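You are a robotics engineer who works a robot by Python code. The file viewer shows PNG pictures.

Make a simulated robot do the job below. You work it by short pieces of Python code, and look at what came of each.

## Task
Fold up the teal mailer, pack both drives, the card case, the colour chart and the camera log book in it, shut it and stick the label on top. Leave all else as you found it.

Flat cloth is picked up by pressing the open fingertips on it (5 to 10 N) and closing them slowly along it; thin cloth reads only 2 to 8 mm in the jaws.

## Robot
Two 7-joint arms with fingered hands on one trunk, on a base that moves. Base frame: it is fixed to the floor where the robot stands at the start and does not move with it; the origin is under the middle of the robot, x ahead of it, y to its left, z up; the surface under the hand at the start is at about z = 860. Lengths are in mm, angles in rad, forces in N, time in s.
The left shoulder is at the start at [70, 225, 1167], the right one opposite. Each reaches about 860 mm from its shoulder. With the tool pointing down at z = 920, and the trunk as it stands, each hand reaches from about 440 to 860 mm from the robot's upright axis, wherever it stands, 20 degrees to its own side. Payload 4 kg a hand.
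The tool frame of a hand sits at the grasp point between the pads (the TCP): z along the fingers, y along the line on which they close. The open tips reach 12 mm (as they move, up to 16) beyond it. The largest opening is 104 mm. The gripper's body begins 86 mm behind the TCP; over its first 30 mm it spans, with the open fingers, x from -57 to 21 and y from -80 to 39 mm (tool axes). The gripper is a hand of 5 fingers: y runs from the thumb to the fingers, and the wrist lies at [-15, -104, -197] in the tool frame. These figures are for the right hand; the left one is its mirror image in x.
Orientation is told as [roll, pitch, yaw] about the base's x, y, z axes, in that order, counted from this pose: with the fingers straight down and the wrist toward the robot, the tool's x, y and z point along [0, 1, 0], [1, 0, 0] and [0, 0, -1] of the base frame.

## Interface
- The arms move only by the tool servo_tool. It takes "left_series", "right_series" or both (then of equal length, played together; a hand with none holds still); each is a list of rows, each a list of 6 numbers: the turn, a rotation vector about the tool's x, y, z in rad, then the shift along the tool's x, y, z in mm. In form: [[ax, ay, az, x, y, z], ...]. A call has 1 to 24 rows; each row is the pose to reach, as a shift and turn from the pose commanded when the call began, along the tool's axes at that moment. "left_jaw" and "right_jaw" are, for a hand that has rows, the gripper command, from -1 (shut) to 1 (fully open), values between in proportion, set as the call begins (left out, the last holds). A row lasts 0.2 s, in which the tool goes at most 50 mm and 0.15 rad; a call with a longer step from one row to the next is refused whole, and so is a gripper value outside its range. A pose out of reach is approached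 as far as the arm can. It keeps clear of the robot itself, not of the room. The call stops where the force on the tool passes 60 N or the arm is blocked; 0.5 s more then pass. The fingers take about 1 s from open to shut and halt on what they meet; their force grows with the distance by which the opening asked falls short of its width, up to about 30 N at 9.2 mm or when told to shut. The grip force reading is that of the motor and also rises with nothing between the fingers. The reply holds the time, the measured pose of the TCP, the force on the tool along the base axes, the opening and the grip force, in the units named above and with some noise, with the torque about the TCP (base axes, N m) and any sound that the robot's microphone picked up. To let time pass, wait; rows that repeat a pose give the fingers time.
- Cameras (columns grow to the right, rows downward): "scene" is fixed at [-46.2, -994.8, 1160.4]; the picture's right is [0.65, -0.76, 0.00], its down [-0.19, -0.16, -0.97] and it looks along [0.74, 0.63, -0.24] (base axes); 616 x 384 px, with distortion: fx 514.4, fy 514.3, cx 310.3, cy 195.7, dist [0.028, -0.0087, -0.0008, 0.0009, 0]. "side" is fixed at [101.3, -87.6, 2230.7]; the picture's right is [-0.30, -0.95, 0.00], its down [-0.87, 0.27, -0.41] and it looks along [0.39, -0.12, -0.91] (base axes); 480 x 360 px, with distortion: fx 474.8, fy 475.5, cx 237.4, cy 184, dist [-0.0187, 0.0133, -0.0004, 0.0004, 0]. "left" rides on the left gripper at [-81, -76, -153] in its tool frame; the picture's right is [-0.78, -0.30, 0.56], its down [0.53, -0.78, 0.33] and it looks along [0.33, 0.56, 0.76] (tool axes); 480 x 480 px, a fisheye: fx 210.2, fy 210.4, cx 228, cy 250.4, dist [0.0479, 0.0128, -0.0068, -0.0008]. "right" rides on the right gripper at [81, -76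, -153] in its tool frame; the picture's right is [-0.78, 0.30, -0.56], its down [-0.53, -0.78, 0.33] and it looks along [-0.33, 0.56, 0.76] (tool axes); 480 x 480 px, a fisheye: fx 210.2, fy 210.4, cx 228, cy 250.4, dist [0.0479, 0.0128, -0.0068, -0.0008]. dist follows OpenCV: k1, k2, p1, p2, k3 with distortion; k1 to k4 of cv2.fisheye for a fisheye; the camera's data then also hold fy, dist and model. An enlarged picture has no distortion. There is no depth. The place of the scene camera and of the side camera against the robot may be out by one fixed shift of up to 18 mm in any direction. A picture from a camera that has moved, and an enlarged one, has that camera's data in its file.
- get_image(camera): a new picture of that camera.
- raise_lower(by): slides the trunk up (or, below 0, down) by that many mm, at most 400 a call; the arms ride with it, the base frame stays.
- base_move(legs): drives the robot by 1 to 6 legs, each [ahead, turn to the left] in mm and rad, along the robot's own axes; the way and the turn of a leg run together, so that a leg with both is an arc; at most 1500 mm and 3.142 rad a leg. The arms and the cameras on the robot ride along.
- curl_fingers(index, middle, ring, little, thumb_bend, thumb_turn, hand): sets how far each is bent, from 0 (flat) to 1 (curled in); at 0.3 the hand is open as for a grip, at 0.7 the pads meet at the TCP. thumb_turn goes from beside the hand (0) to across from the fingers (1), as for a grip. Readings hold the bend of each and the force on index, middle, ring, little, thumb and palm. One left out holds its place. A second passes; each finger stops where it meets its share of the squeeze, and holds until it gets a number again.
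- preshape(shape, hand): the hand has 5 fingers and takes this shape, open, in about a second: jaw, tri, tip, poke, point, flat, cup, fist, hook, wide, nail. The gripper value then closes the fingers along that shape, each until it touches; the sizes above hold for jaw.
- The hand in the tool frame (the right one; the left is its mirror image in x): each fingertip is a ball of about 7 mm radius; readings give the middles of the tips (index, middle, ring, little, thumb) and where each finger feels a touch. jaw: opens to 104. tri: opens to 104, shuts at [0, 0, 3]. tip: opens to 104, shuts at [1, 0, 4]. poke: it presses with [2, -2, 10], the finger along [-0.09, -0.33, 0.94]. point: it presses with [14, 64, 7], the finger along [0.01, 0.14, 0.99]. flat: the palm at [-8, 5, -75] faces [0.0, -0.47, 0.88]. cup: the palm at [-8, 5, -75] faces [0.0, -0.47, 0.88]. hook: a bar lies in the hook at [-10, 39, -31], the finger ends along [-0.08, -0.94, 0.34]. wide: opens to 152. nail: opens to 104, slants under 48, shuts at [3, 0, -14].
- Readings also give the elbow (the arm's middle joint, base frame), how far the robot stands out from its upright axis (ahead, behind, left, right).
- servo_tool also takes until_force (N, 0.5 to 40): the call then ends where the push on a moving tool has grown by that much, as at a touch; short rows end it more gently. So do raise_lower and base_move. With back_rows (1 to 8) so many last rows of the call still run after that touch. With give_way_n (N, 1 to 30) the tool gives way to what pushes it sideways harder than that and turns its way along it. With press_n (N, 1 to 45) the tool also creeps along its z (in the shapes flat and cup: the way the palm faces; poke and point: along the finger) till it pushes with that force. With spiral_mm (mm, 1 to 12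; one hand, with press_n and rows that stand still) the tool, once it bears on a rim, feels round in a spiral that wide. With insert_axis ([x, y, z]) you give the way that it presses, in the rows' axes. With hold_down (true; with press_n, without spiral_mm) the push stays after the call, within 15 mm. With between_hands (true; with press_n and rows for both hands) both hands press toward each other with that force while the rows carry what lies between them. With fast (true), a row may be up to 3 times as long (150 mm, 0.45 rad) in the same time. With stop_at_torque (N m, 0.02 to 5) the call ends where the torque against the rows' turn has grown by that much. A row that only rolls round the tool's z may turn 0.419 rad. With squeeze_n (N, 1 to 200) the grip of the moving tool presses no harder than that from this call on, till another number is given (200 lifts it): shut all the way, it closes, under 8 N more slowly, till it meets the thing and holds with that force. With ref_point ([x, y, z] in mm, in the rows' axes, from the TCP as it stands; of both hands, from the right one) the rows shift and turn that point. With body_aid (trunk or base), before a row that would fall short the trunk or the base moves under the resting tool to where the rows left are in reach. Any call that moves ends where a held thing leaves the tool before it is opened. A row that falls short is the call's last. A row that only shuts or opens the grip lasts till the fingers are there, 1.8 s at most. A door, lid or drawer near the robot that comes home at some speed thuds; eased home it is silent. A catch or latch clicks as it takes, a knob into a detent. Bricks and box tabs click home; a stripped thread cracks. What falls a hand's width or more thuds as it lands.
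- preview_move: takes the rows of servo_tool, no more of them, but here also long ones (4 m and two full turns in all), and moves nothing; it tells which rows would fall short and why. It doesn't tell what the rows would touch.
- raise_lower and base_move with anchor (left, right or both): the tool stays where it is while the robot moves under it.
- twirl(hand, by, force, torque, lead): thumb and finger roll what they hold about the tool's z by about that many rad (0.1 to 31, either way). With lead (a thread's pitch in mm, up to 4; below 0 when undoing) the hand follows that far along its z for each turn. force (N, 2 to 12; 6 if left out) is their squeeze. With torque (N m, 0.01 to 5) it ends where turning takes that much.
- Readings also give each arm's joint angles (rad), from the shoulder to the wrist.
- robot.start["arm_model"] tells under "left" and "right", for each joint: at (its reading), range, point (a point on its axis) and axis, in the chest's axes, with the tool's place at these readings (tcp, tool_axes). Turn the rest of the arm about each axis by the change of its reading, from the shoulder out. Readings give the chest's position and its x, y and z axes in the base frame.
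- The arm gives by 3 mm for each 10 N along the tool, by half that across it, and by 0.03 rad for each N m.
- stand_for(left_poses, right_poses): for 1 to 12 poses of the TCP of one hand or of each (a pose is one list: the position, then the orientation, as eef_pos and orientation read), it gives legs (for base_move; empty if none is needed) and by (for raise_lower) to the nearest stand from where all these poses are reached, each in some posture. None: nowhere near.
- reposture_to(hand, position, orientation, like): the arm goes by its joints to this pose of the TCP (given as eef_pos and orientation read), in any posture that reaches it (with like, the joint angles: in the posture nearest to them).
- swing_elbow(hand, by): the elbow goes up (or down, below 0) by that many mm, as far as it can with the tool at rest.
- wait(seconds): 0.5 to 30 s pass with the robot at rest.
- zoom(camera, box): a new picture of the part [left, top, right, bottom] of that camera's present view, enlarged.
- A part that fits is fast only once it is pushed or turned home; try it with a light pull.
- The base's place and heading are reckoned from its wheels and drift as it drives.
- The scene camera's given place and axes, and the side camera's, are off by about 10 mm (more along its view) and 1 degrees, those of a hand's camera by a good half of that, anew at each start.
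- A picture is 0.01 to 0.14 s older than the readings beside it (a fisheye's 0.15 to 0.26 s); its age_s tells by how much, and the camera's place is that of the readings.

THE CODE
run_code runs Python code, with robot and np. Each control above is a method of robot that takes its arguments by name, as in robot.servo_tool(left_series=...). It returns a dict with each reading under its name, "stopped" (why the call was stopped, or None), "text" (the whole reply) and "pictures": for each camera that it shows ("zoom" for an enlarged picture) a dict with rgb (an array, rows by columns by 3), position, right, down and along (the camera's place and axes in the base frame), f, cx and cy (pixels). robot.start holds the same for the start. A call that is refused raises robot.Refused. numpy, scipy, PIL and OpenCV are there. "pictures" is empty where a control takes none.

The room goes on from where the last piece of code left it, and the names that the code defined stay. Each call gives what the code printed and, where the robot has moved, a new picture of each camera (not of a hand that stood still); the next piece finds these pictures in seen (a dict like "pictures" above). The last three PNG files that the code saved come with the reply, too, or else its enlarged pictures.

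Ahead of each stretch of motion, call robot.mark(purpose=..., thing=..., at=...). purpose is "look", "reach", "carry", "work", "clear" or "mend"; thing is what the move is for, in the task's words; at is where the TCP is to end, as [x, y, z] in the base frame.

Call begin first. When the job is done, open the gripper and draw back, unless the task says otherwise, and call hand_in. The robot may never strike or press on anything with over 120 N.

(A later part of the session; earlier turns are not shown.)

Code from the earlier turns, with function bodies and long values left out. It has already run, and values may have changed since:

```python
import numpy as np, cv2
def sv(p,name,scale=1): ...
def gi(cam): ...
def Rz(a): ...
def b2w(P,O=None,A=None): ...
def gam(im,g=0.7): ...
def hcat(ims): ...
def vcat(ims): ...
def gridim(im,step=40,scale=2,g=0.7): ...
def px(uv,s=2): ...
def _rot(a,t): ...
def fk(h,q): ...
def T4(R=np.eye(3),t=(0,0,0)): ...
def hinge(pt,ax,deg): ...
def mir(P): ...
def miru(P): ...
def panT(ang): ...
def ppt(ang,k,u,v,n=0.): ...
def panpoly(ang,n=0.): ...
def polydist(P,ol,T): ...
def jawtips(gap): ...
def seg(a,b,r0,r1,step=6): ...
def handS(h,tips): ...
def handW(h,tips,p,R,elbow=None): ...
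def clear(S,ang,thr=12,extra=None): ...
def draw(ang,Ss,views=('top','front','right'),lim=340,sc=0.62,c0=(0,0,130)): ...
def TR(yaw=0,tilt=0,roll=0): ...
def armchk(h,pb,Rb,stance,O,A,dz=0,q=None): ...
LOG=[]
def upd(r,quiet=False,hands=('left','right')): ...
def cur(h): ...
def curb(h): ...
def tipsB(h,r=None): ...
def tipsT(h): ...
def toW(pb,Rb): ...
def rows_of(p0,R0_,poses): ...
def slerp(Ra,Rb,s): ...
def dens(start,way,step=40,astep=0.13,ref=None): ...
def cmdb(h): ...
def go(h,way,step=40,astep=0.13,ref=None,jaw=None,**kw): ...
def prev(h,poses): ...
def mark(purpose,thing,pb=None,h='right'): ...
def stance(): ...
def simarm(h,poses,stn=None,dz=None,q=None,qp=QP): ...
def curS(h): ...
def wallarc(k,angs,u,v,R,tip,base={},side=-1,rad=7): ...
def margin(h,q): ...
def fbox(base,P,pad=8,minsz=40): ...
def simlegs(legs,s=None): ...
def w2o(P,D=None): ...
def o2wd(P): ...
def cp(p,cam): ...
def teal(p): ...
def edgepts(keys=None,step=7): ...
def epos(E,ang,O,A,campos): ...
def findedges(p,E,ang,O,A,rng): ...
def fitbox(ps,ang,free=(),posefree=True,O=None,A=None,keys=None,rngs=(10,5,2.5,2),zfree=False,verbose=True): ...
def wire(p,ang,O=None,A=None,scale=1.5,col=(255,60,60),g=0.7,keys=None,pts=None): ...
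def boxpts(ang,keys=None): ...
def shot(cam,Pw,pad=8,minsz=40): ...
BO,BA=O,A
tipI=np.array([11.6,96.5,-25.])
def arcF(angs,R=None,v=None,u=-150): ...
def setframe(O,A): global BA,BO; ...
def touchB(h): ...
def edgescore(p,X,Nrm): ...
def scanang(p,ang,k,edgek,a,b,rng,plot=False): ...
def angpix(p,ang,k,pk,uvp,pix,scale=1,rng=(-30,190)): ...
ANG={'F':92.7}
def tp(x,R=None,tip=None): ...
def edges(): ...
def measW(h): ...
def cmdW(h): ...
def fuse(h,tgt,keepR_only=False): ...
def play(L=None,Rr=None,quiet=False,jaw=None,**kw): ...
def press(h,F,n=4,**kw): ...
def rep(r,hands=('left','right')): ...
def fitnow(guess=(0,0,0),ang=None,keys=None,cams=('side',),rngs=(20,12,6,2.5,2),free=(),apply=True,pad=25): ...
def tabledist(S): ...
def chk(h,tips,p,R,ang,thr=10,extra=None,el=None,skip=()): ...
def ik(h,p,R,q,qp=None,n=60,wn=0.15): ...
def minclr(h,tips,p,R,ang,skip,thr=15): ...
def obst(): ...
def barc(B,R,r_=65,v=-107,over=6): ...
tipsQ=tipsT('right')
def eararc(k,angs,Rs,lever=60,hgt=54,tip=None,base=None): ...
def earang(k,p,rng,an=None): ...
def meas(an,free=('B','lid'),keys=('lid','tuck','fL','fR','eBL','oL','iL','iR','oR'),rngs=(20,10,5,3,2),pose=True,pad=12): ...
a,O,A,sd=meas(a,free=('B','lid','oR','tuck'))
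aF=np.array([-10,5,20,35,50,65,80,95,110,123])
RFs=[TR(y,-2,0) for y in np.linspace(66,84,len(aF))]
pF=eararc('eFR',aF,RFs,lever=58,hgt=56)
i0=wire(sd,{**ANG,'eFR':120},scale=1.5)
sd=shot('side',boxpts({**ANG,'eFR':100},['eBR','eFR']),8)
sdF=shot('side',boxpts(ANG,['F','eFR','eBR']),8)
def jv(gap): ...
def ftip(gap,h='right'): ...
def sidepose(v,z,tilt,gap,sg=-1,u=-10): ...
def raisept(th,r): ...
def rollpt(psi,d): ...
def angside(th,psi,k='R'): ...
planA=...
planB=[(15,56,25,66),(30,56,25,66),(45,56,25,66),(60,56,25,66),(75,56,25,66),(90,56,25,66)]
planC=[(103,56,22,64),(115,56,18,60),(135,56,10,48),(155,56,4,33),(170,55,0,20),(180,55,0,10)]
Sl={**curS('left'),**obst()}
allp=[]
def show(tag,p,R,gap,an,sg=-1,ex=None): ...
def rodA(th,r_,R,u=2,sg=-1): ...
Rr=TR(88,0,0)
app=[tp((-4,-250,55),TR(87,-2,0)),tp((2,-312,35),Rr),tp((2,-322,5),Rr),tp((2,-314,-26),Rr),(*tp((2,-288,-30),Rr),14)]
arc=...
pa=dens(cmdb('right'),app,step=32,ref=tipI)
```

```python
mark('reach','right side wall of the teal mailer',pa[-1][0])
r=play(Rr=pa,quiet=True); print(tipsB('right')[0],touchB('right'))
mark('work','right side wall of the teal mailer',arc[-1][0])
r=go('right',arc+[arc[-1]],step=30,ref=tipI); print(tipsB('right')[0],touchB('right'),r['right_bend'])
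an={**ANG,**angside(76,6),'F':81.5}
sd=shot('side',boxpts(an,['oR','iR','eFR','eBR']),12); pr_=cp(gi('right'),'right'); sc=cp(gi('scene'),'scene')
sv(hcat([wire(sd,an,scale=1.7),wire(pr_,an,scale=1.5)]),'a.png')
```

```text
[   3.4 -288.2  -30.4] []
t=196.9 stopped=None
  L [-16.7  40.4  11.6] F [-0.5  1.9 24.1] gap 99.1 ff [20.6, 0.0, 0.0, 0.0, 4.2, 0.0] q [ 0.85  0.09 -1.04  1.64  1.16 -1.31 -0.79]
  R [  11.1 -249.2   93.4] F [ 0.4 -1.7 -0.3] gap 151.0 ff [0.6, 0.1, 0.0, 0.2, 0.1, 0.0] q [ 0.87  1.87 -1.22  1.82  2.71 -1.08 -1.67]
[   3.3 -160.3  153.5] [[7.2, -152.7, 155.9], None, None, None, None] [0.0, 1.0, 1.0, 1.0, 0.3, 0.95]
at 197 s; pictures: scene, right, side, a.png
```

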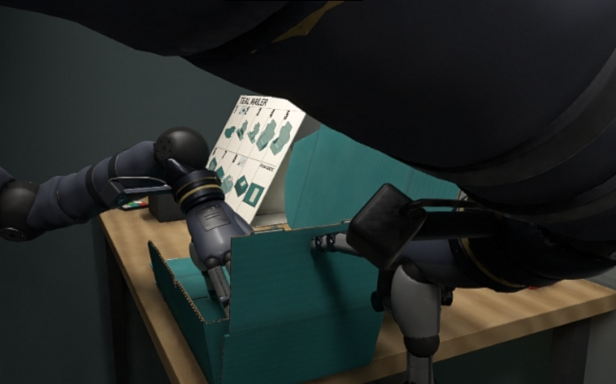

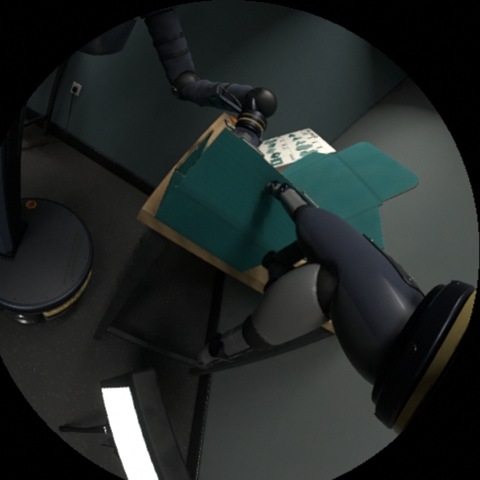

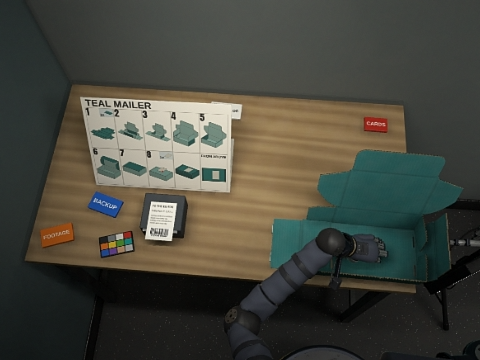

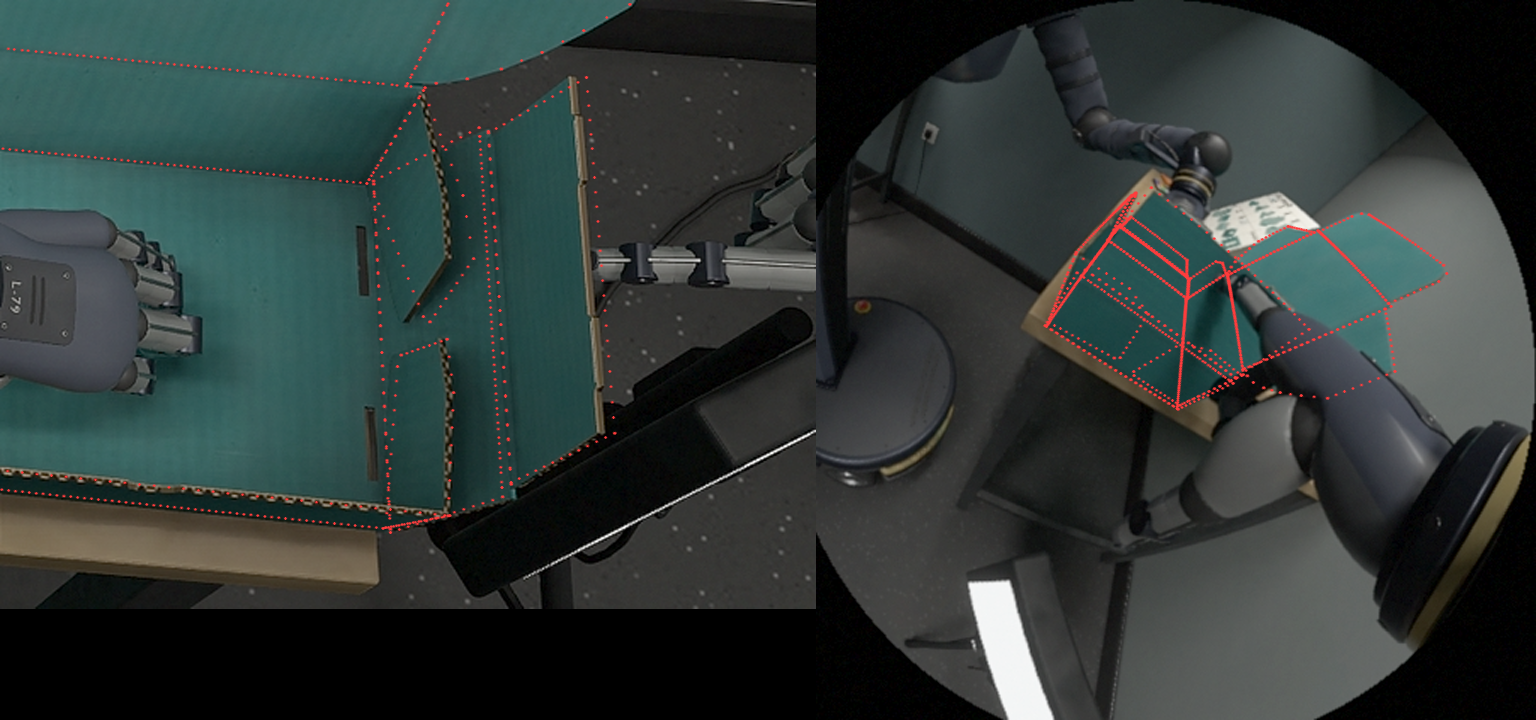

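```python
p1=sidepose(*raisept(82,147),22,66)
ps_=dens(cmdb('right'),[p1],step=9); print(len(ps_))
pB_=[sidepose(*rollpt(psi,d),t,g) for psi,d,t,g in [(0,56,24,66)]+planB]
print(prev('right',ps_+pB_))
mark('work','right side wall of the teal mailer',sidepose(*rollpt(180,55),0,10)[0])
r=play(Rr=ps_+[ps_[-1]]*2,jaw={'right':jv(66)}); print(tipsB('right'),r['right_shape'],r['right_bend'],touchB('right'))
```

```text
8
every row is in reach
right fingertips at the last pose, as now bent (base frame): [[333.0, -577.0, 1018.0], [308.0, -685.0, 994.0], [319.0, -695.0, 997.0], [330.0, -701.0, 1001.0], [286.0, -700.0, 917.0]]
t=199.3 stopped=None
  L [-16.7  40.4  11.6] F [-1.5  2.5 25.2] gap 99.1 ff [20.7, 0.0, 0.0, 0.1, 4.3, 0.0] q [ 0.85  0.09 -1.04  1.64  1.16 -1.31 -0.79]
  R [ -10.5 -193.9  133.9] F [-0.1 -0.8  0.4] gap 68.4 ff [0.1, 0.5, 0.0, 0.0, 0.0, 0.1] q [ 0.92  1.9  -1.18  1.97  2.77 -1.03 -1.6 ]
[[ -16.9 -156.5  144.9]
 [  -0.2 -154.   145.8]
 [  16.9 -156.6  149.2]
 [  31.6 -158.   161.1]
 [ -10.4 -230.5  116.4]] jaw [0.45, 0.44, 0.45, 0.44, 0.43, 1.0] [None, [0.1, -140.5, 161.6], None, None, None]
at 199 s; pictures: scene, right, side
```

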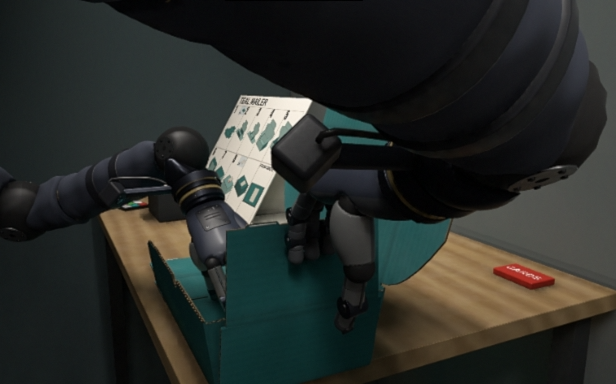

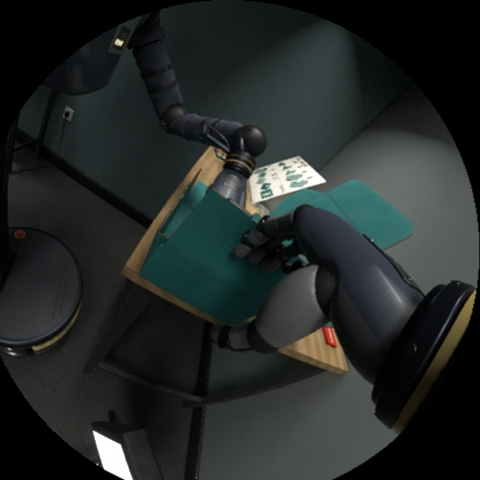

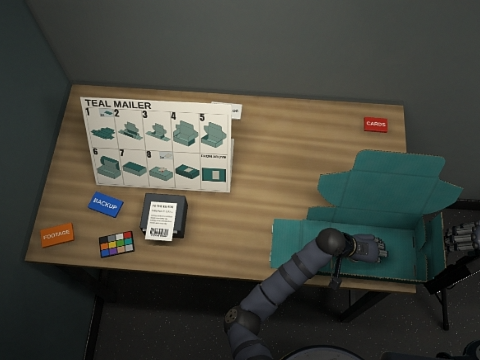

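```python
r=go('right',pB_+[pB_[-1]],step=12); print(tipsB('right'),r['right_bend'],touchB('right'))
an={**ANG,**angside(90,90),'F':84,'B':82,'eFR':90,'eBR':90}
sd=shot('side',boxpts(an,['oR','iR','eFR','eBR']),16); pr_=shot('right',boxpts(an,['oR','iR']),10); pl_=shot('left',boxpts(an,['oR','iR']),20)
sv(hcat([wire(sd,an,scale=1.7),wire(pr_,an,scale=1.5,g=.55)]),'a.png'); sv(hcat([gam(pl_['rgb'],.5),gam(shot('scene',boxpts(an,['oR','iR']),10)['rgb'],.5)]),'b.png',1.5)
```

```text
t=202.5 stopped=None
  L [-16.9  40.1  11.5] F [-1.3  2.  25.2] gap 98.9 ff [20.7, 0.0, 0.1, 0.0, 4.1, 0.1] q [ 0.85  0.09 -1.04  1.64  1.16 -1.31 -0.79]
  R [ -10.9 -103.    85.8] F [-0.7 -0.6  2.5] gap 67.6 ff [0.1, 3.0, 0.0, 0.1, 0.0, 0.0] q [ 0.87  1.7  -1.22  2.08  2.7  -0.73 -1.57]
[[ -17.4  -65.5   99.2]
 [  -0.5  -64.   100.1]
 [  16.6  -66.9  103.3]
 [  31.3  -69.   115.1]
 [ -11.  -138.5   66.1]] [0.45, 0.44, 0.45, 0.44, 0.43, 1.0] [None, [-1.3, -60.5, 92.9], None, None, None]
at 203 s; pictures: scene, right, side, a.png, b.png
```

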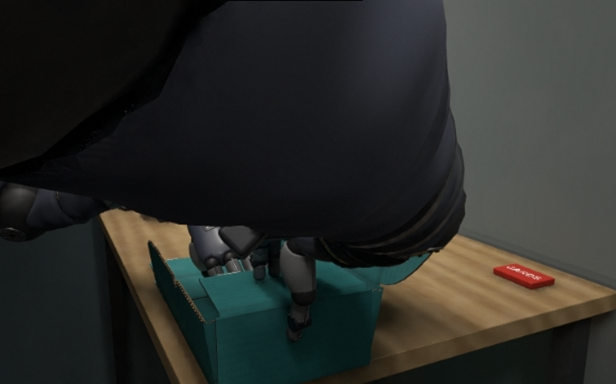

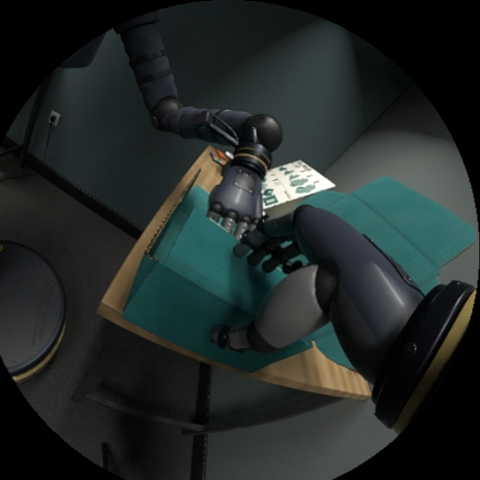

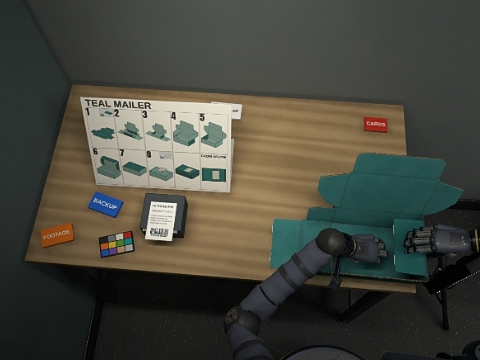

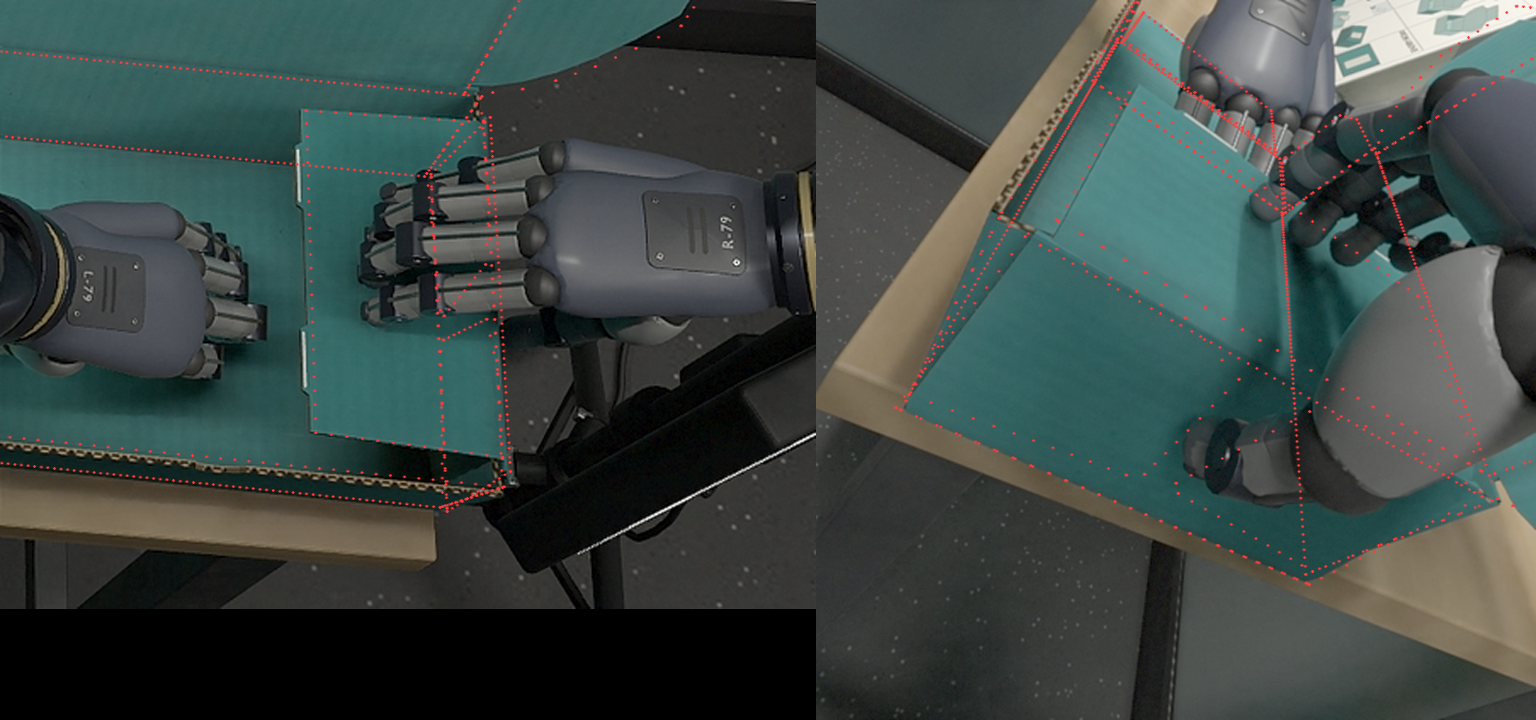

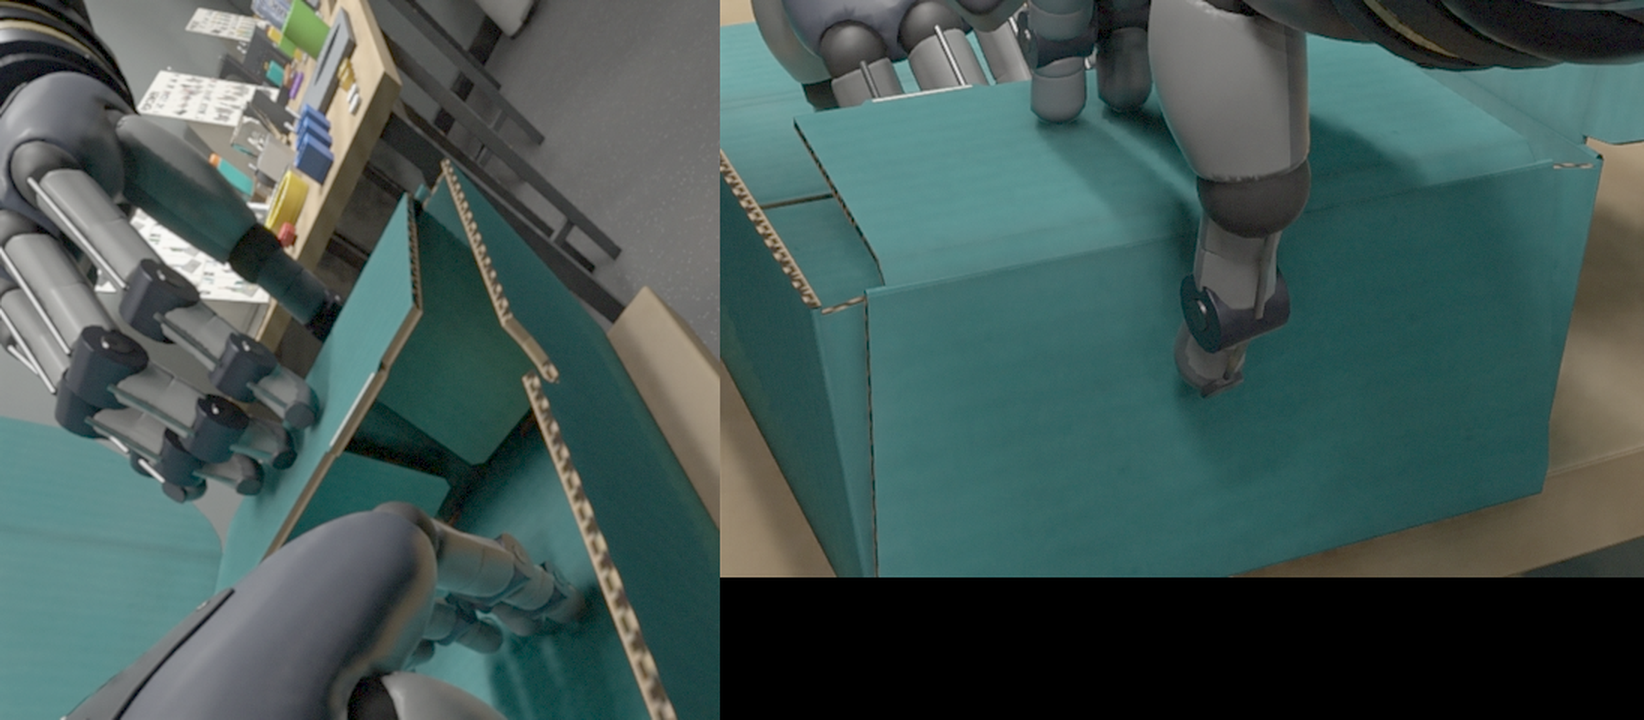

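```python
for grp,g in (([(103,56,22,64),(115,56,18,61)],61),([(125,56,14,54),(135,56,10,49)],49),([(145,56,7,41),(153,56,4,36)],36)):
    ps_=[sidepose(*rollpt(psi,d),t,g) for psi,d,t,g_ in grp]
    r=go('right',ps_,step=9,jaw=jv(g),quiet=True); print(g,r['stopped'],tipsB('right')[[1,4]].tolist(),r['right_finger forces'],np.array(r['right_wrist_force'])@Rz(BA))
rep(r); print(touchB('right'))
an={**ANG,**angside(90,150),'F':86,'B':84,'eFR':90,'eBR':90}
sd=shot('side',boxpts(an,['oR','iR','eFR','eBR']),16); pr_=shot('right',boxpts(an,['oR','iR']),10); pl_=shot('left',boxpts(an,['oR','iR']),20)
sv(hcat([wire(sd,an,scale=1.7),wire(pr_,an,scale=1.5,g=.55)]),'a.png'); sv(hcat([gam(pl_['rgb'],.5),gam(shot('scene',boxpts(an,['oR','iR']),10)['rgb'],.5)]),'b.png',1.5)
```

```text
61 None [[-1.5037426471911988, -62.34675755860962, 75.35389534704814], [-11.67265442605978, -139.2252513566929, 51.441755656680016]] [0.7, 3.2, 0.0, 0.0, 0.0, 0.1] [-0.2 -0.3  4.5]
49 None [[0.4662274993124952, -60.82083799084809, 66.24125486243008], [-10.190405303699475, -132.1373513858867, 52.52443691958888]] [5.3, 5.6, 3.4, 0.0, 0.5, 0.0] [-1.2  2.9 14.3]
36 stopped in row 3 (right hand): the held thing left the tool; the commanded pose is now the measured one [[2.811799089729395, -63.84690495298579, 62.2762493493899], [-7.761814969220939, -134.26102572943188, 51.95005542265983]] [4.3, 3.1, 0.1, 0.0, 0.8, 0.0] [-0.9  2.1  6.4]
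t=206.0 stopped=stopped in row 3 (right hand): the held thing left the tool; the commanded pose is now the measured one
  L [-16.6  40.5  11.5] F [ 1.   1.2 25.5] gap 98.6 ff [20.1, 0.1, 0.1, 0.0, 5.9, 0.1] q [ 0.85  0.09 -1.04  1.64  1.15 -1.31 -0.79]
  R [  -7.5 -104.8   59.6] F [-0.9  2.1  6.4] gap 57.3 ff [4.3, 3.1, 0.1, 0.0, 0.8, 0.0] q [ 0.82  1.62 -1.08  2.14  2.14 -0.77 -1.03]
[[-13.4, -67.8, 57.9], [2.1, -64.2, 55.8], None, None, [-7.1, -127.3, 51.8]]
at 206 s; pictures: scene, right, side, a.png, b.png
```

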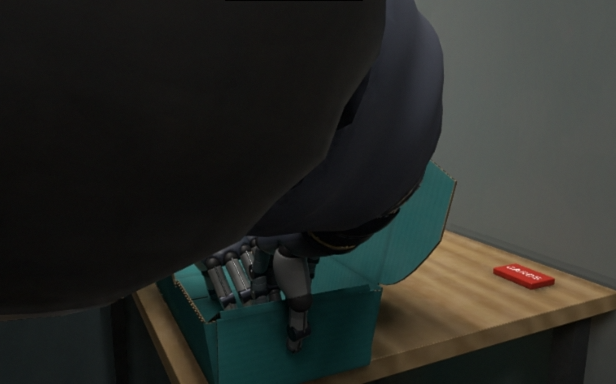

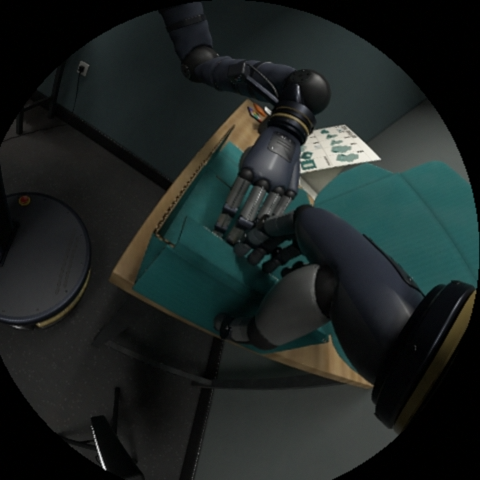

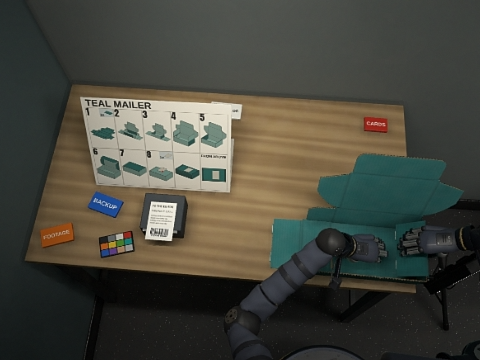

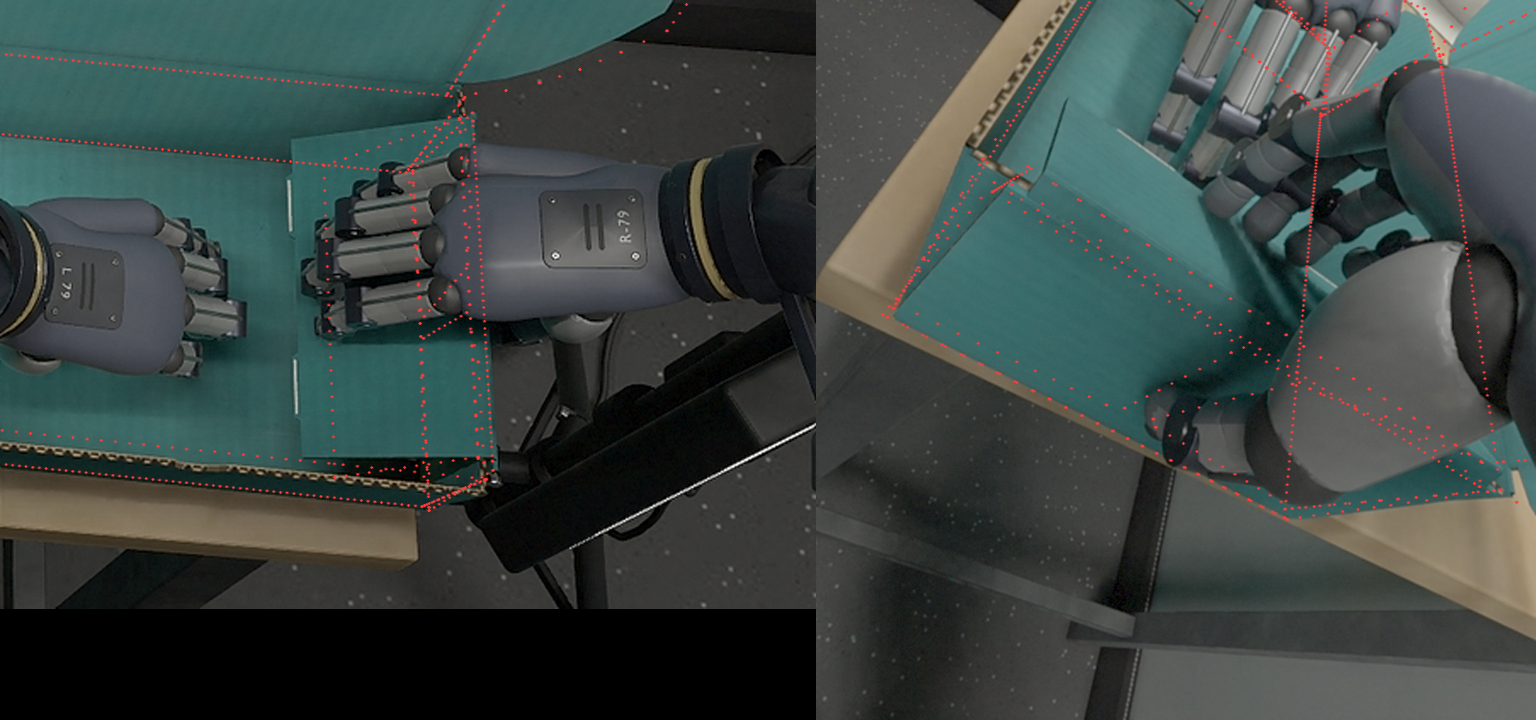

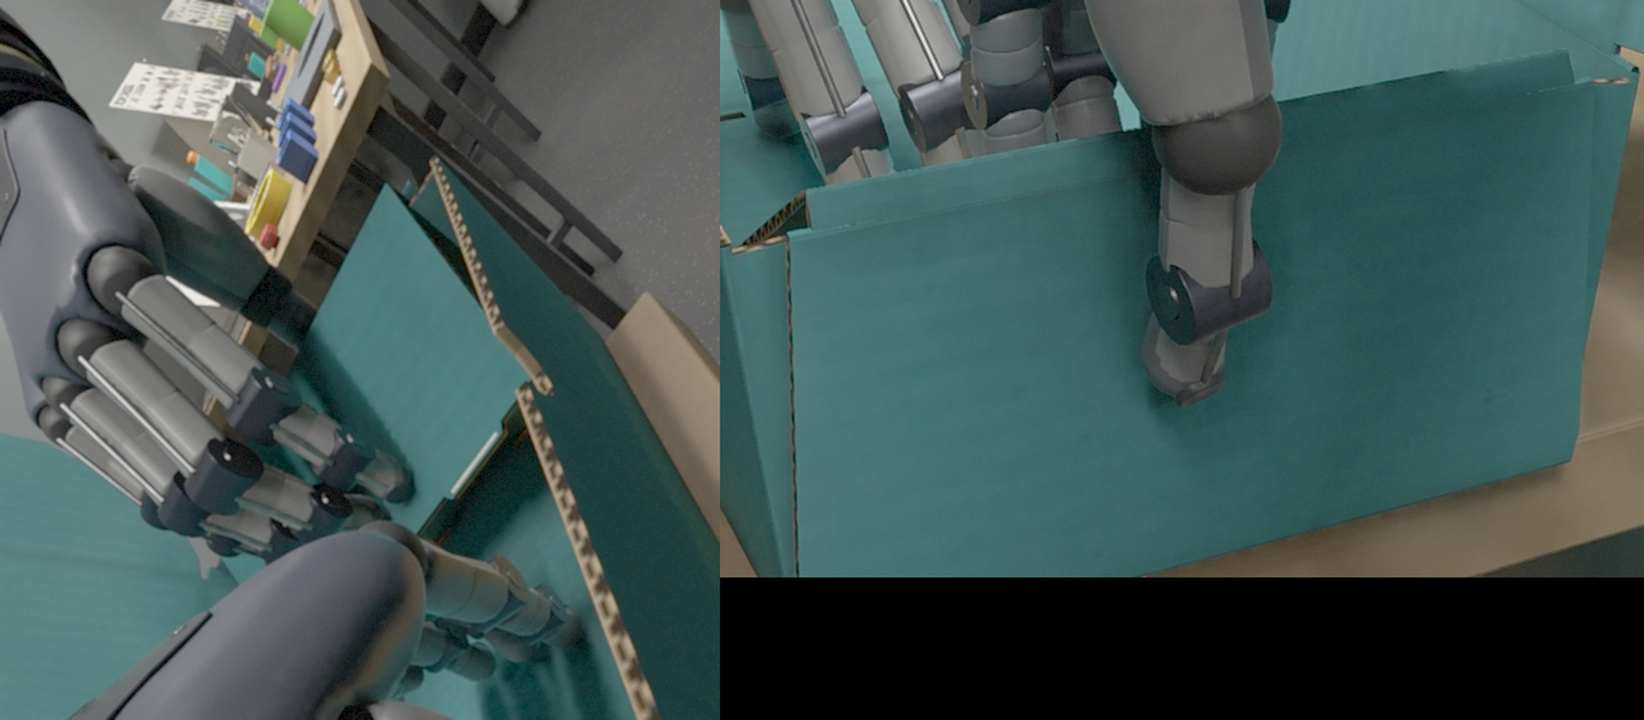

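```python
print(LOG[-2]['text'][-700:])
a=shot('right',b2w([[-95,-130,60],[-70,-100,100]]),6,30); b=shot('scene',b2w([[-100,-130,60],[-60,-100,100]]),4,30)
c=shot('side',b2w([[-100,-135,85],[-60,-90,85]]),3,26); d=shot('side',b2w([[105,-135,85],[60,-90,85]]),3,26); e=shot('scene',b2w([[105,-130,60],[60,-100,100]]),4,30)
f=shot('left',b2w([[-90,-125,0],[-60,-60,95]]),5,30)
sv(hcat([gam(x['rgb'],.5) for x in (a,b)]),'a.png',1.4); sv(hcat([gam(x['rgb'],.5) for x in (c,d)]),'b.png',1.5); sv(hcat([gam(x['rgb'],.5) for x in (e,f)]),'c.png',1.4)
```

```text
right_finger forces: [5.3, 5.6, 3.4, 0.0, 0.5, 0.0]
right_fingertips: [[5.7, 41.4, 3.7], [-11.3, 41.8, 3.1], [-28.3, 37.2, -0.1], [-42.6, 37.1, -12.0], [-0.5, -30.8, 2.5]]
right_touch: [[5.9, 38.1, 6.7], [-9.4, 41.9, 10.7], [-30.3, 36.1, 6.4], -, [-0.8, -23.1, 4.3]]
right_joint angles: [0.826, 1.625, -1.1, 2.128, 2.206, -0.75, -1.093]
right_elbow: [-1.6, -913.9, 1168.5]
right joints allow a turn about the tool's z of: [0.349, -2.793]
trunk travel left (down, up): [-658.0, 282.0]
robot x, y, heading: [-57.6, -355.9, -0.032]
stands out: [494.0, 270.0, 308.0, 620.0]
chest position: [-63.1, -353.0, 1163.1]
chest axes: [[0.9994, -0.0347, 0.0028], [0.0347, 0.9994, -0.0023], [-0.0027, 0.0024, 1.0]]
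at 206 s; pictures: a.png, b.png, c.png
```

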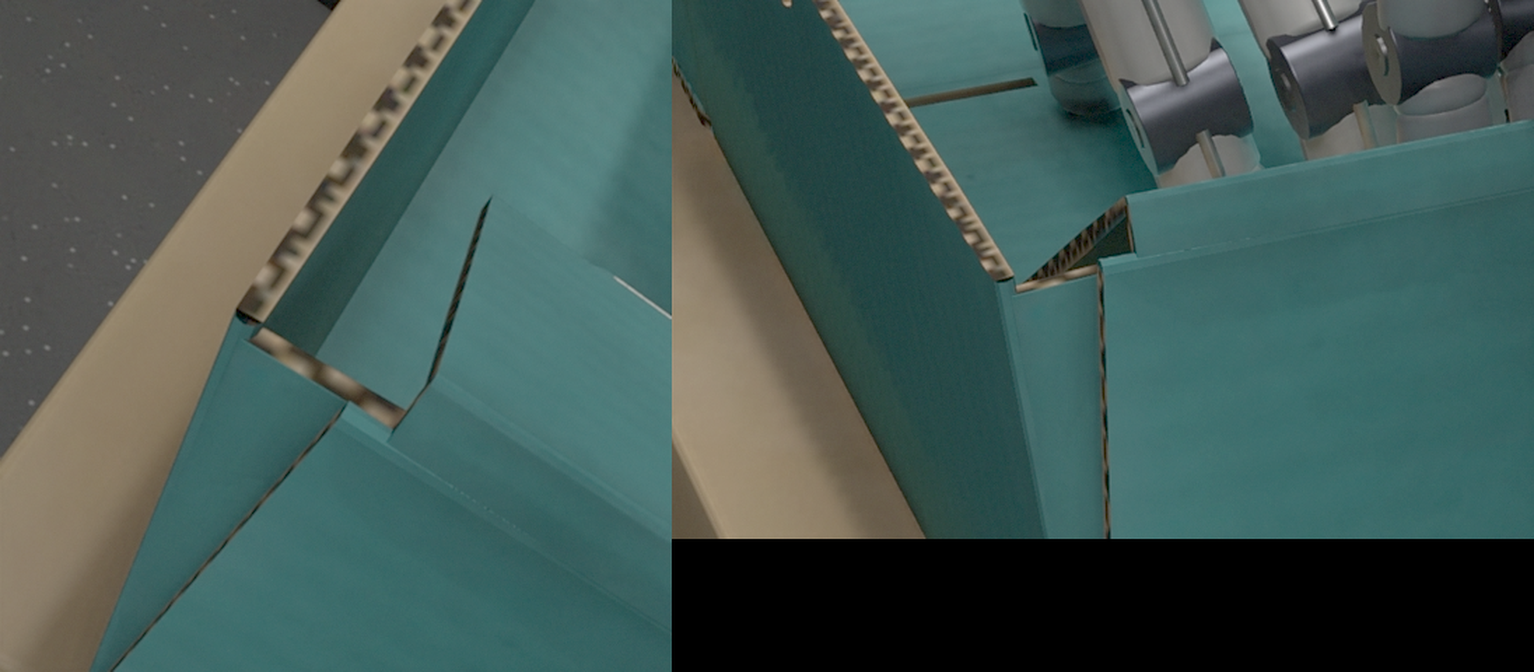

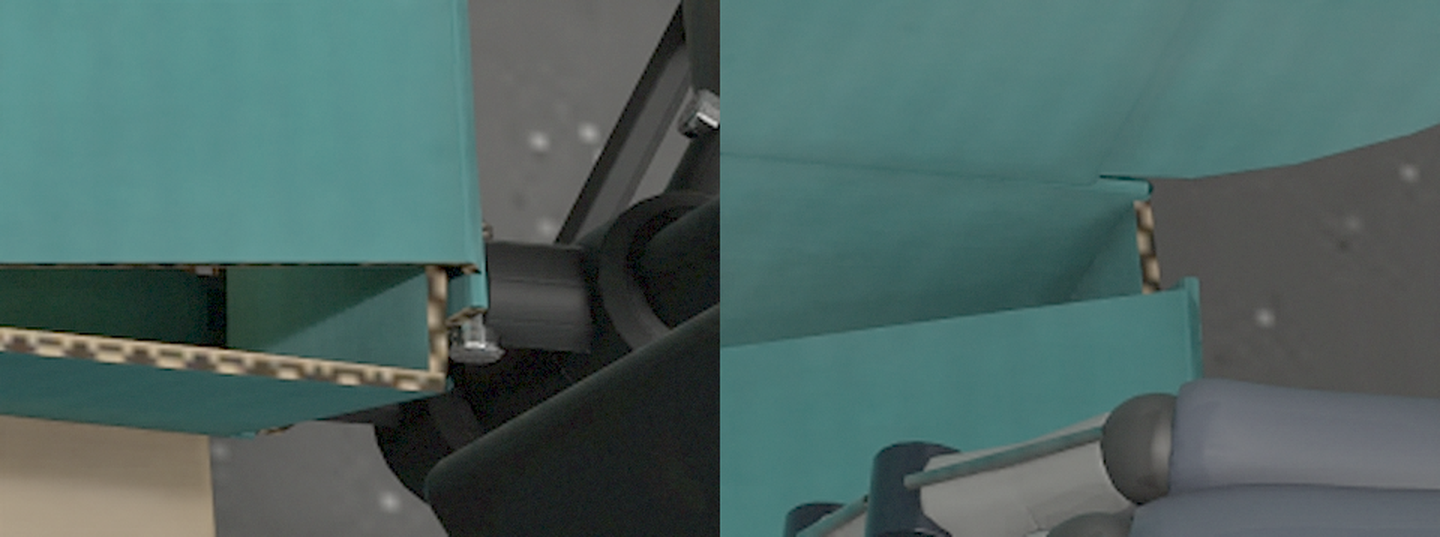

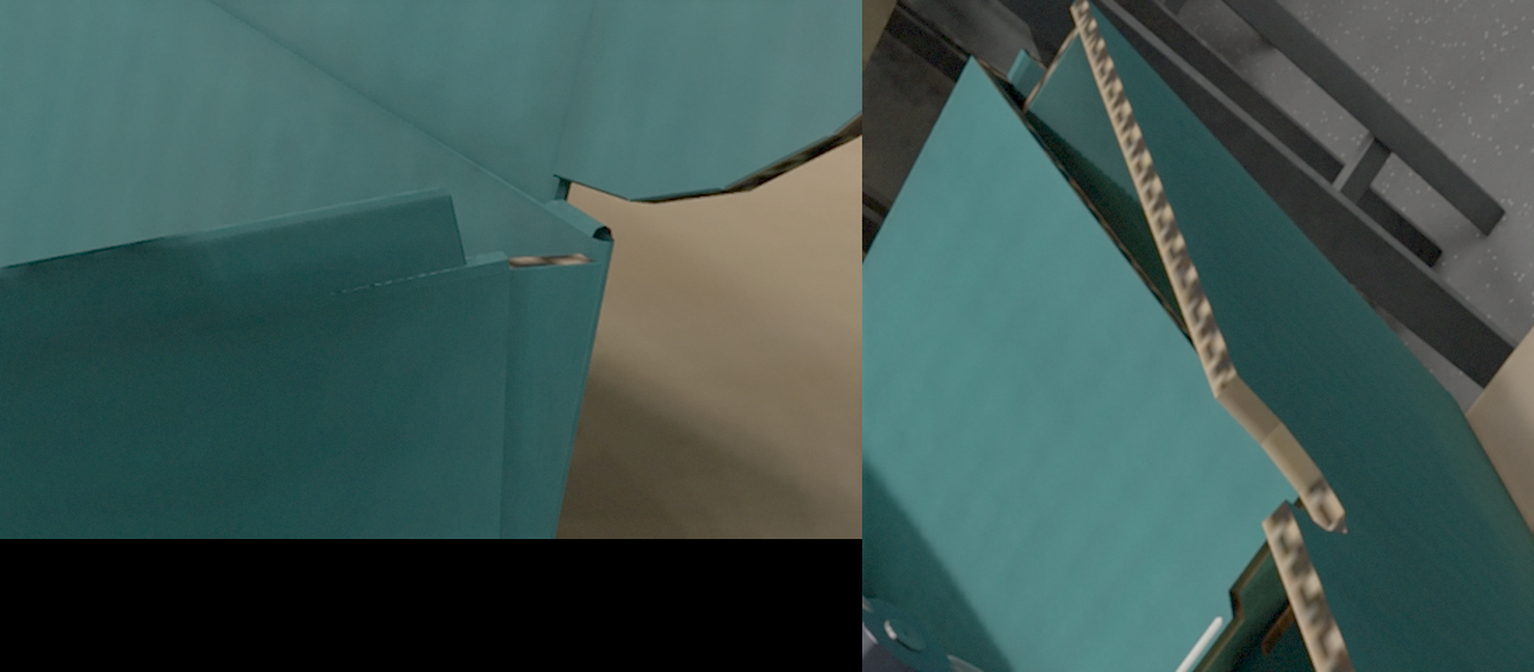

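```python
import inspect, glob
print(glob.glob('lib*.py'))
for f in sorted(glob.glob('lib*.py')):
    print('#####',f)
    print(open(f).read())
```

```text
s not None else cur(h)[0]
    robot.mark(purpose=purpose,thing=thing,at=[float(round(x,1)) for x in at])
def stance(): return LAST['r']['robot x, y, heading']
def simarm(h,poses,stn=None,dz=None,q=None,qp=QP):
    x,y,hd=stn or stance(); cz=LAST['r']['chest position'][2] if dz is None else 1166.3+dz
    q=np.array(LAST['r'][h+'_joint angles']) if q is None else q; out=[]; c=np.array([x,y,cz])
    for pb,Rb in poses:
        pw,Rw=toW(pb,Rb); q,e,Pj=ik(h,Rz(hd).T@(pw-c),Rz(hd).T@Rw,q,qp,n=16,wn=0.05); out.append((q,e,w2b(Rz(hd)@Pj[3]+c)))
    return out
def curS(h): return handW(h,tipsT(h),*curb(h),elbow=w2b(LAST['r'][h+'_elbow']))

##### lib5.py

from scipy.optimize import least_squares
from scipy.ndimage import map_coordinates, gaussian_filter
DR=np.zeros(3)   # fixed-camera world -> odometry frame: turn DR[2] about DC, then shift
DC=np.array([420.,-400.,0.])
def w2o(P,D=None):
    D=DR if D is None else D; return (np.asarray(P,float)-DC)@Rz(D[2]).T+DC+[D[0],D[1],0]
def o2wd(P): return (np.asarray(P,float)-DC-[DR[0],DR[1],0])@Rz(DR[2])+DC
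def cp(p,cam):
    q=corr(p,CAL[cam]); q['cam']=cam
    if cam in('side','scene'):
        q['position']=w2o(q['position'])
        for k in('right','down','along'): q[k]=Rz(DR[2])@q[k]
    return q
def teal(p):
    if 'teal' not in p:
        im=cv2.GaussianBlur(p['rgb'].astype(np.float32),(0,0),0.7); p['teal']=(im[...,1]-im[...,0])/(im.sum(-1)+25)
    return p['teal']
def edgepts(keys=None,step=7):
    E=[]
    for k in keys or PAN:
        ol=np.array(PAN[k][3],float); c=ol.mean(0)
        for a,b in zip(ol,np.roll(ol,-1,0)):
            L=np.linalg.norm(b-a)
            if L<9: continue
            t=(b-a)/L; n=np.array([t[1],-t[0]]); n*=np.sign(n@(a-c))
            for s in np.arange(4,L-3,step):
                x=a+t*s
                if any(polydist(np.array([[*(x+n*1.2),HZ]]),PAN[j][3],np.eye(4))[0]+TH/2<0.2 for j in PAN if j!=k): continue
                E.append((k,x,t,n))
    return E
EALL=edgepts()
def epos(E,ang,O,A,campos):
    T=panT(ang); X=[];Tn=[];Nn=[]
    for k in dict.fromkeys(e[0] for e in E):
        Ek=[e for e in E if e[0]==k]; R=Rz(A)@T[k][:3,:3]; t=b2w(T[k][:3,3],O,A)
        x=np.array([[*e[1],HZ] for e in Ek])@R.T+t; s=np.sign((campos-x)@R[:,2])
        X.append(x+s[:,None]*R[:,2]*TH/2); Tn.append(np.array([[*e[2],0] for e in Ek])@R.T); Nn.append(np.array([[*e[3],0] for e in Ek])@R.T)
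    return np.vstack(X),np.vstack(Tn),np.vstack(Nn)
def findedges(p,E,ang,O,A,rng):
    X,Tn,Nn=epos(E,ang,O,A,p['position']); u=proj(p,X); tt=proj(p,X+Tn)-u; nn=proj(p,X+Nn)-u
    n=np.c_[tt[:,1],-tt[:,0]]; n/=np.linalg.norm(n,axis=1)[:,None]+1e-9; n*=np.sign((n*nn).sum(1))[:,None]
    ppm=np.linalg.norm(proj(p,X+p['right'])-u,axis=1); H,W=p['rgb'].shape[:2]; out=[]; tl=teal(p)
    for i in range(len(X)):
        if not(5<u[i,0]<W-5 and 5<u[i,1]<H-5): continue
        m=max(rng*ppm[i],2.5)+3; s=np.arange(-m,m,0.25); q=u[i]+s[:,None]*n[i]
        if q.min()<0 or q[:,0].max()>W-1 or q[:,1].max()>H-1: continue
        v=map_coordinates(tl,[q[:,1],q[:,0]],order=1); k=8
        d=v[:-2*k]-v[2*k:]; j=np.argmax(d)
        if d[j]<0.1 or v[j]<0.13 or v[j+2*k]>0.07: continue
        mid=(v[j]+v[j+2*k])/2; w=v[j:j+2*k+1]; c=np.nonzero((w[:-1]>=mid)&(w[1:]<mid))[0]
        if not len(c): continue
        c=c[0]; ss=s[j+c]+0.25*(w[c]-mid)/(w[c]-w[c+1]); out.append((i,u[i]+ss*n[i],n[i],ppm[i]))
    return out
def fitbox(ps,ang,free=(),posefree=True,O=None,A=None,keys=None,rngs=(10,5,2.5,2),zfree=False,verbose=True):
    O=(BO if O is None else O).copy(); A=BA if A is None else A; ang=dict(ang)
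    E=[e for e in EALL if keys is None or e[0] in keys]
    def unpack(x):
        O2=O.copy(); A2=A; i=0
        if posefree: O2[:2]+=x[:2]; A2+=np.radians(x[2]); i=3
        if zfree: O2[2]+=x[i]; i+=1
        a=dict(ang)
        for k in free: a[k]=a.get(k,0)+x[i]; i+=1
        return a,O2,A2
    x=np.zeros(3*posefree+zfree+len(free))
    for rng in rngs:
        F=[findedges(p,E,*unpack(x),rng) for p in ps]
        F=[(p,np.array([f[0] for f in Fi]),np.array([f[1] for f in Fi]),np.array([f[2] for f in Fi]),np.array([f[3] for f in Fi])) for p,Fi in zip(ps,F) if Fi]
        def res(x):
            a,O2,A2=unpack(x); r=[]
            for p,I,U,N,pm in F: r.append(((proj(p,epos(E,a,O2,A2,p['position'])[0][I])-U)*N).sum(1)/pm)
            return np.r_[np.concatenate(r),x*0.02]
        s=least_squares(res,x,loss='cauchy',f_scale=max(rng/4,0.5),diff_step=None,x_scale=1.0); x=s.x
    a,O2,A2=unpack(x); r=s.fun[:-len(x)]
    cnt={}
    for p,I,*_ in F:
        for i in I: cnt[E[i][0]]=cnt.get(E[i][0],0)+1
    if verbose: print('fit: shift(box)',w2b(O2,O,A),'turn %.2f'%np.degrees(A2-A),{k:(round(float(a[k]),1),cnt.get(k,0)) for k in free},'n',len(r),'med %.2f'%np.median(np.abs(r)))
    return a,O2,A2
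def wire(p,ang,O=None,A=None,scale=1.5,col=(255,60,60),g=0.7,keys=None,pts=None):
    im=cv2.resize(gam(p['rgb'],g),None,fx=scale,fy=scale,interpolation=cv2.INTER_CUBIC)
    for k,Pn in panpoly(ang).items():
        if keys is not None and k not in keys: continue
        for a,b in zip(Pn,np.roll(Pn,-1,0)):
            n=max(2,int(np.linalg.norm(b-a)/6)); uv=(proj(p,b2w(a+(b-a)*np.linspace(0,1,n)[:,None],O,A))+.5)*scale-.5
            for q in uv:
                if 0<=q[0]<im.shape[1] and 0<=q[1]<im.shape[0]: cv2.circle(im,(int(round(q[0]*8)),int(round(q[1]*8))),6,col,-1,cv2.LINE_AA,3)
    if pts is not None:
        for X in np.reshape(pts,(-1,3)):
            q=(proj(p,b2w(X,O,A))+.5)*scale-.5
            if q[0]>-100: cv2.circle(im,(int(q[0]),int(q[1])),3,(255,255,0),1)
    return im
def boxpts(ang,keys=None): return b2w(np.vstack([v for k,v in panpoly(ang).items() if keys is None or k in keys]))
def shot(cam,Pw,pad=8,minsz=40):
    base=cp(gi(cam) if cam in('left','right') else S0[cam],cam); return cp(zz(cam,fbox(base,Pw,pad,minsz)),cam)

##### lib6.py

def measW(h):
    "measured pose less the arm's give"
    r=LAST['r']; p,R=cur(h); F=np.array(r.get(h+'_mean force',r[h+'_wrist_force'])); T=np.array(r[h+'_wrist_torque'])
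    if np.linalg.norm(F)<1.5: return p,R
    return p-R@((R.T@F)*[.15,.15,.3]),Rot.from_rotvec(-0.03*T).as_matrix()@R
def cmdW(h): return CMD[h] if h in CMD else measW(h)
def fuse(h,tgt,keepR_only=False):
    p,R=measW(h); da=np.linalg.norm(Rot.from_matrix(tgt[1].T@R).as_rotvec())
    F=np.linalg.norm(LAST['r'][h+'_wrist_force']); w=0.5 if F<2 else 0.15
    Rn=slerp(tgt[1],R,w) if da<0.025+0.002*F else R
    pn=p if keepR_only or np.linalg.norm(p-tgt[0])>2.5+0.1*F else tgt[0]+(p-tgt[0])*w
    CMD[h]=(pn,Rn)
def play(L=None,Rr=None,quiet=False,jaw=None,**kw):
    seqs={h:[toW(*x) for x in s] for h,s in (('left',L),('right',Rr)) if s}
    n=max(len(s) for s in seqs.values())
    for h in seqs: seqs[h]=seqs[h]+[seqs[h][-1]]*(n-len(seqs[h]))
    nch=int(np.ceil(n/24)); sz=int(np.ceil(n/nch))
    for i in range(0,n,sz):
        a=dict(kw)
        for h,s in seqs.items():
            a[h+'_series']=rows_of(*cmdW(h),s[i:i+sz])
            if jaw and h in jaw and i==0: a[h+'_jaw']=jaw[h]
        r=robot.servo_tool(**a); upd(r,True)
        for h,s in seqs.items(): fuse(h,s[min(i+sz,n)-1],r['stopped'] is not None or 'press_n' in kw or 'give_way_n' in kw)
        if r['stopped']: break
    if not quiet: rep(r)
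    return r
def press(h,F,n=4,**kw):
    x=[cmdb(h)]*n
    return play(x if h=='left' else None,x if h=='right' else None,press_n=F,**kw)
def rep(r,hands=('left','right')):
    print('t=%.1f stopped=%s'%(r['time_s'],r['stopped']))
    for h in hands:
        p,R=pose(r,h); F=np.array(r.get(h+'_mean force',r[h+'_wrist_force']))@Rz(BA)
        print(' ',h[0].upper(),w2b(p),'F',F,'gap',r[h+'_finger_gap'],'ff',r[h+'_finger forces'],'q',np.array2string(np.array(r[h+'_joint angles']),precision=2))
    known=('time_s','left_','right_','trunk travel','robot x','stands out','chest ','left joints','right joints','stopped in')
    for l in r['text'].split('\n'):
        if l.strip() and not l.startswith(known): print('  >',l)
at 206 s; pictures: none, as the robot has not moved
```

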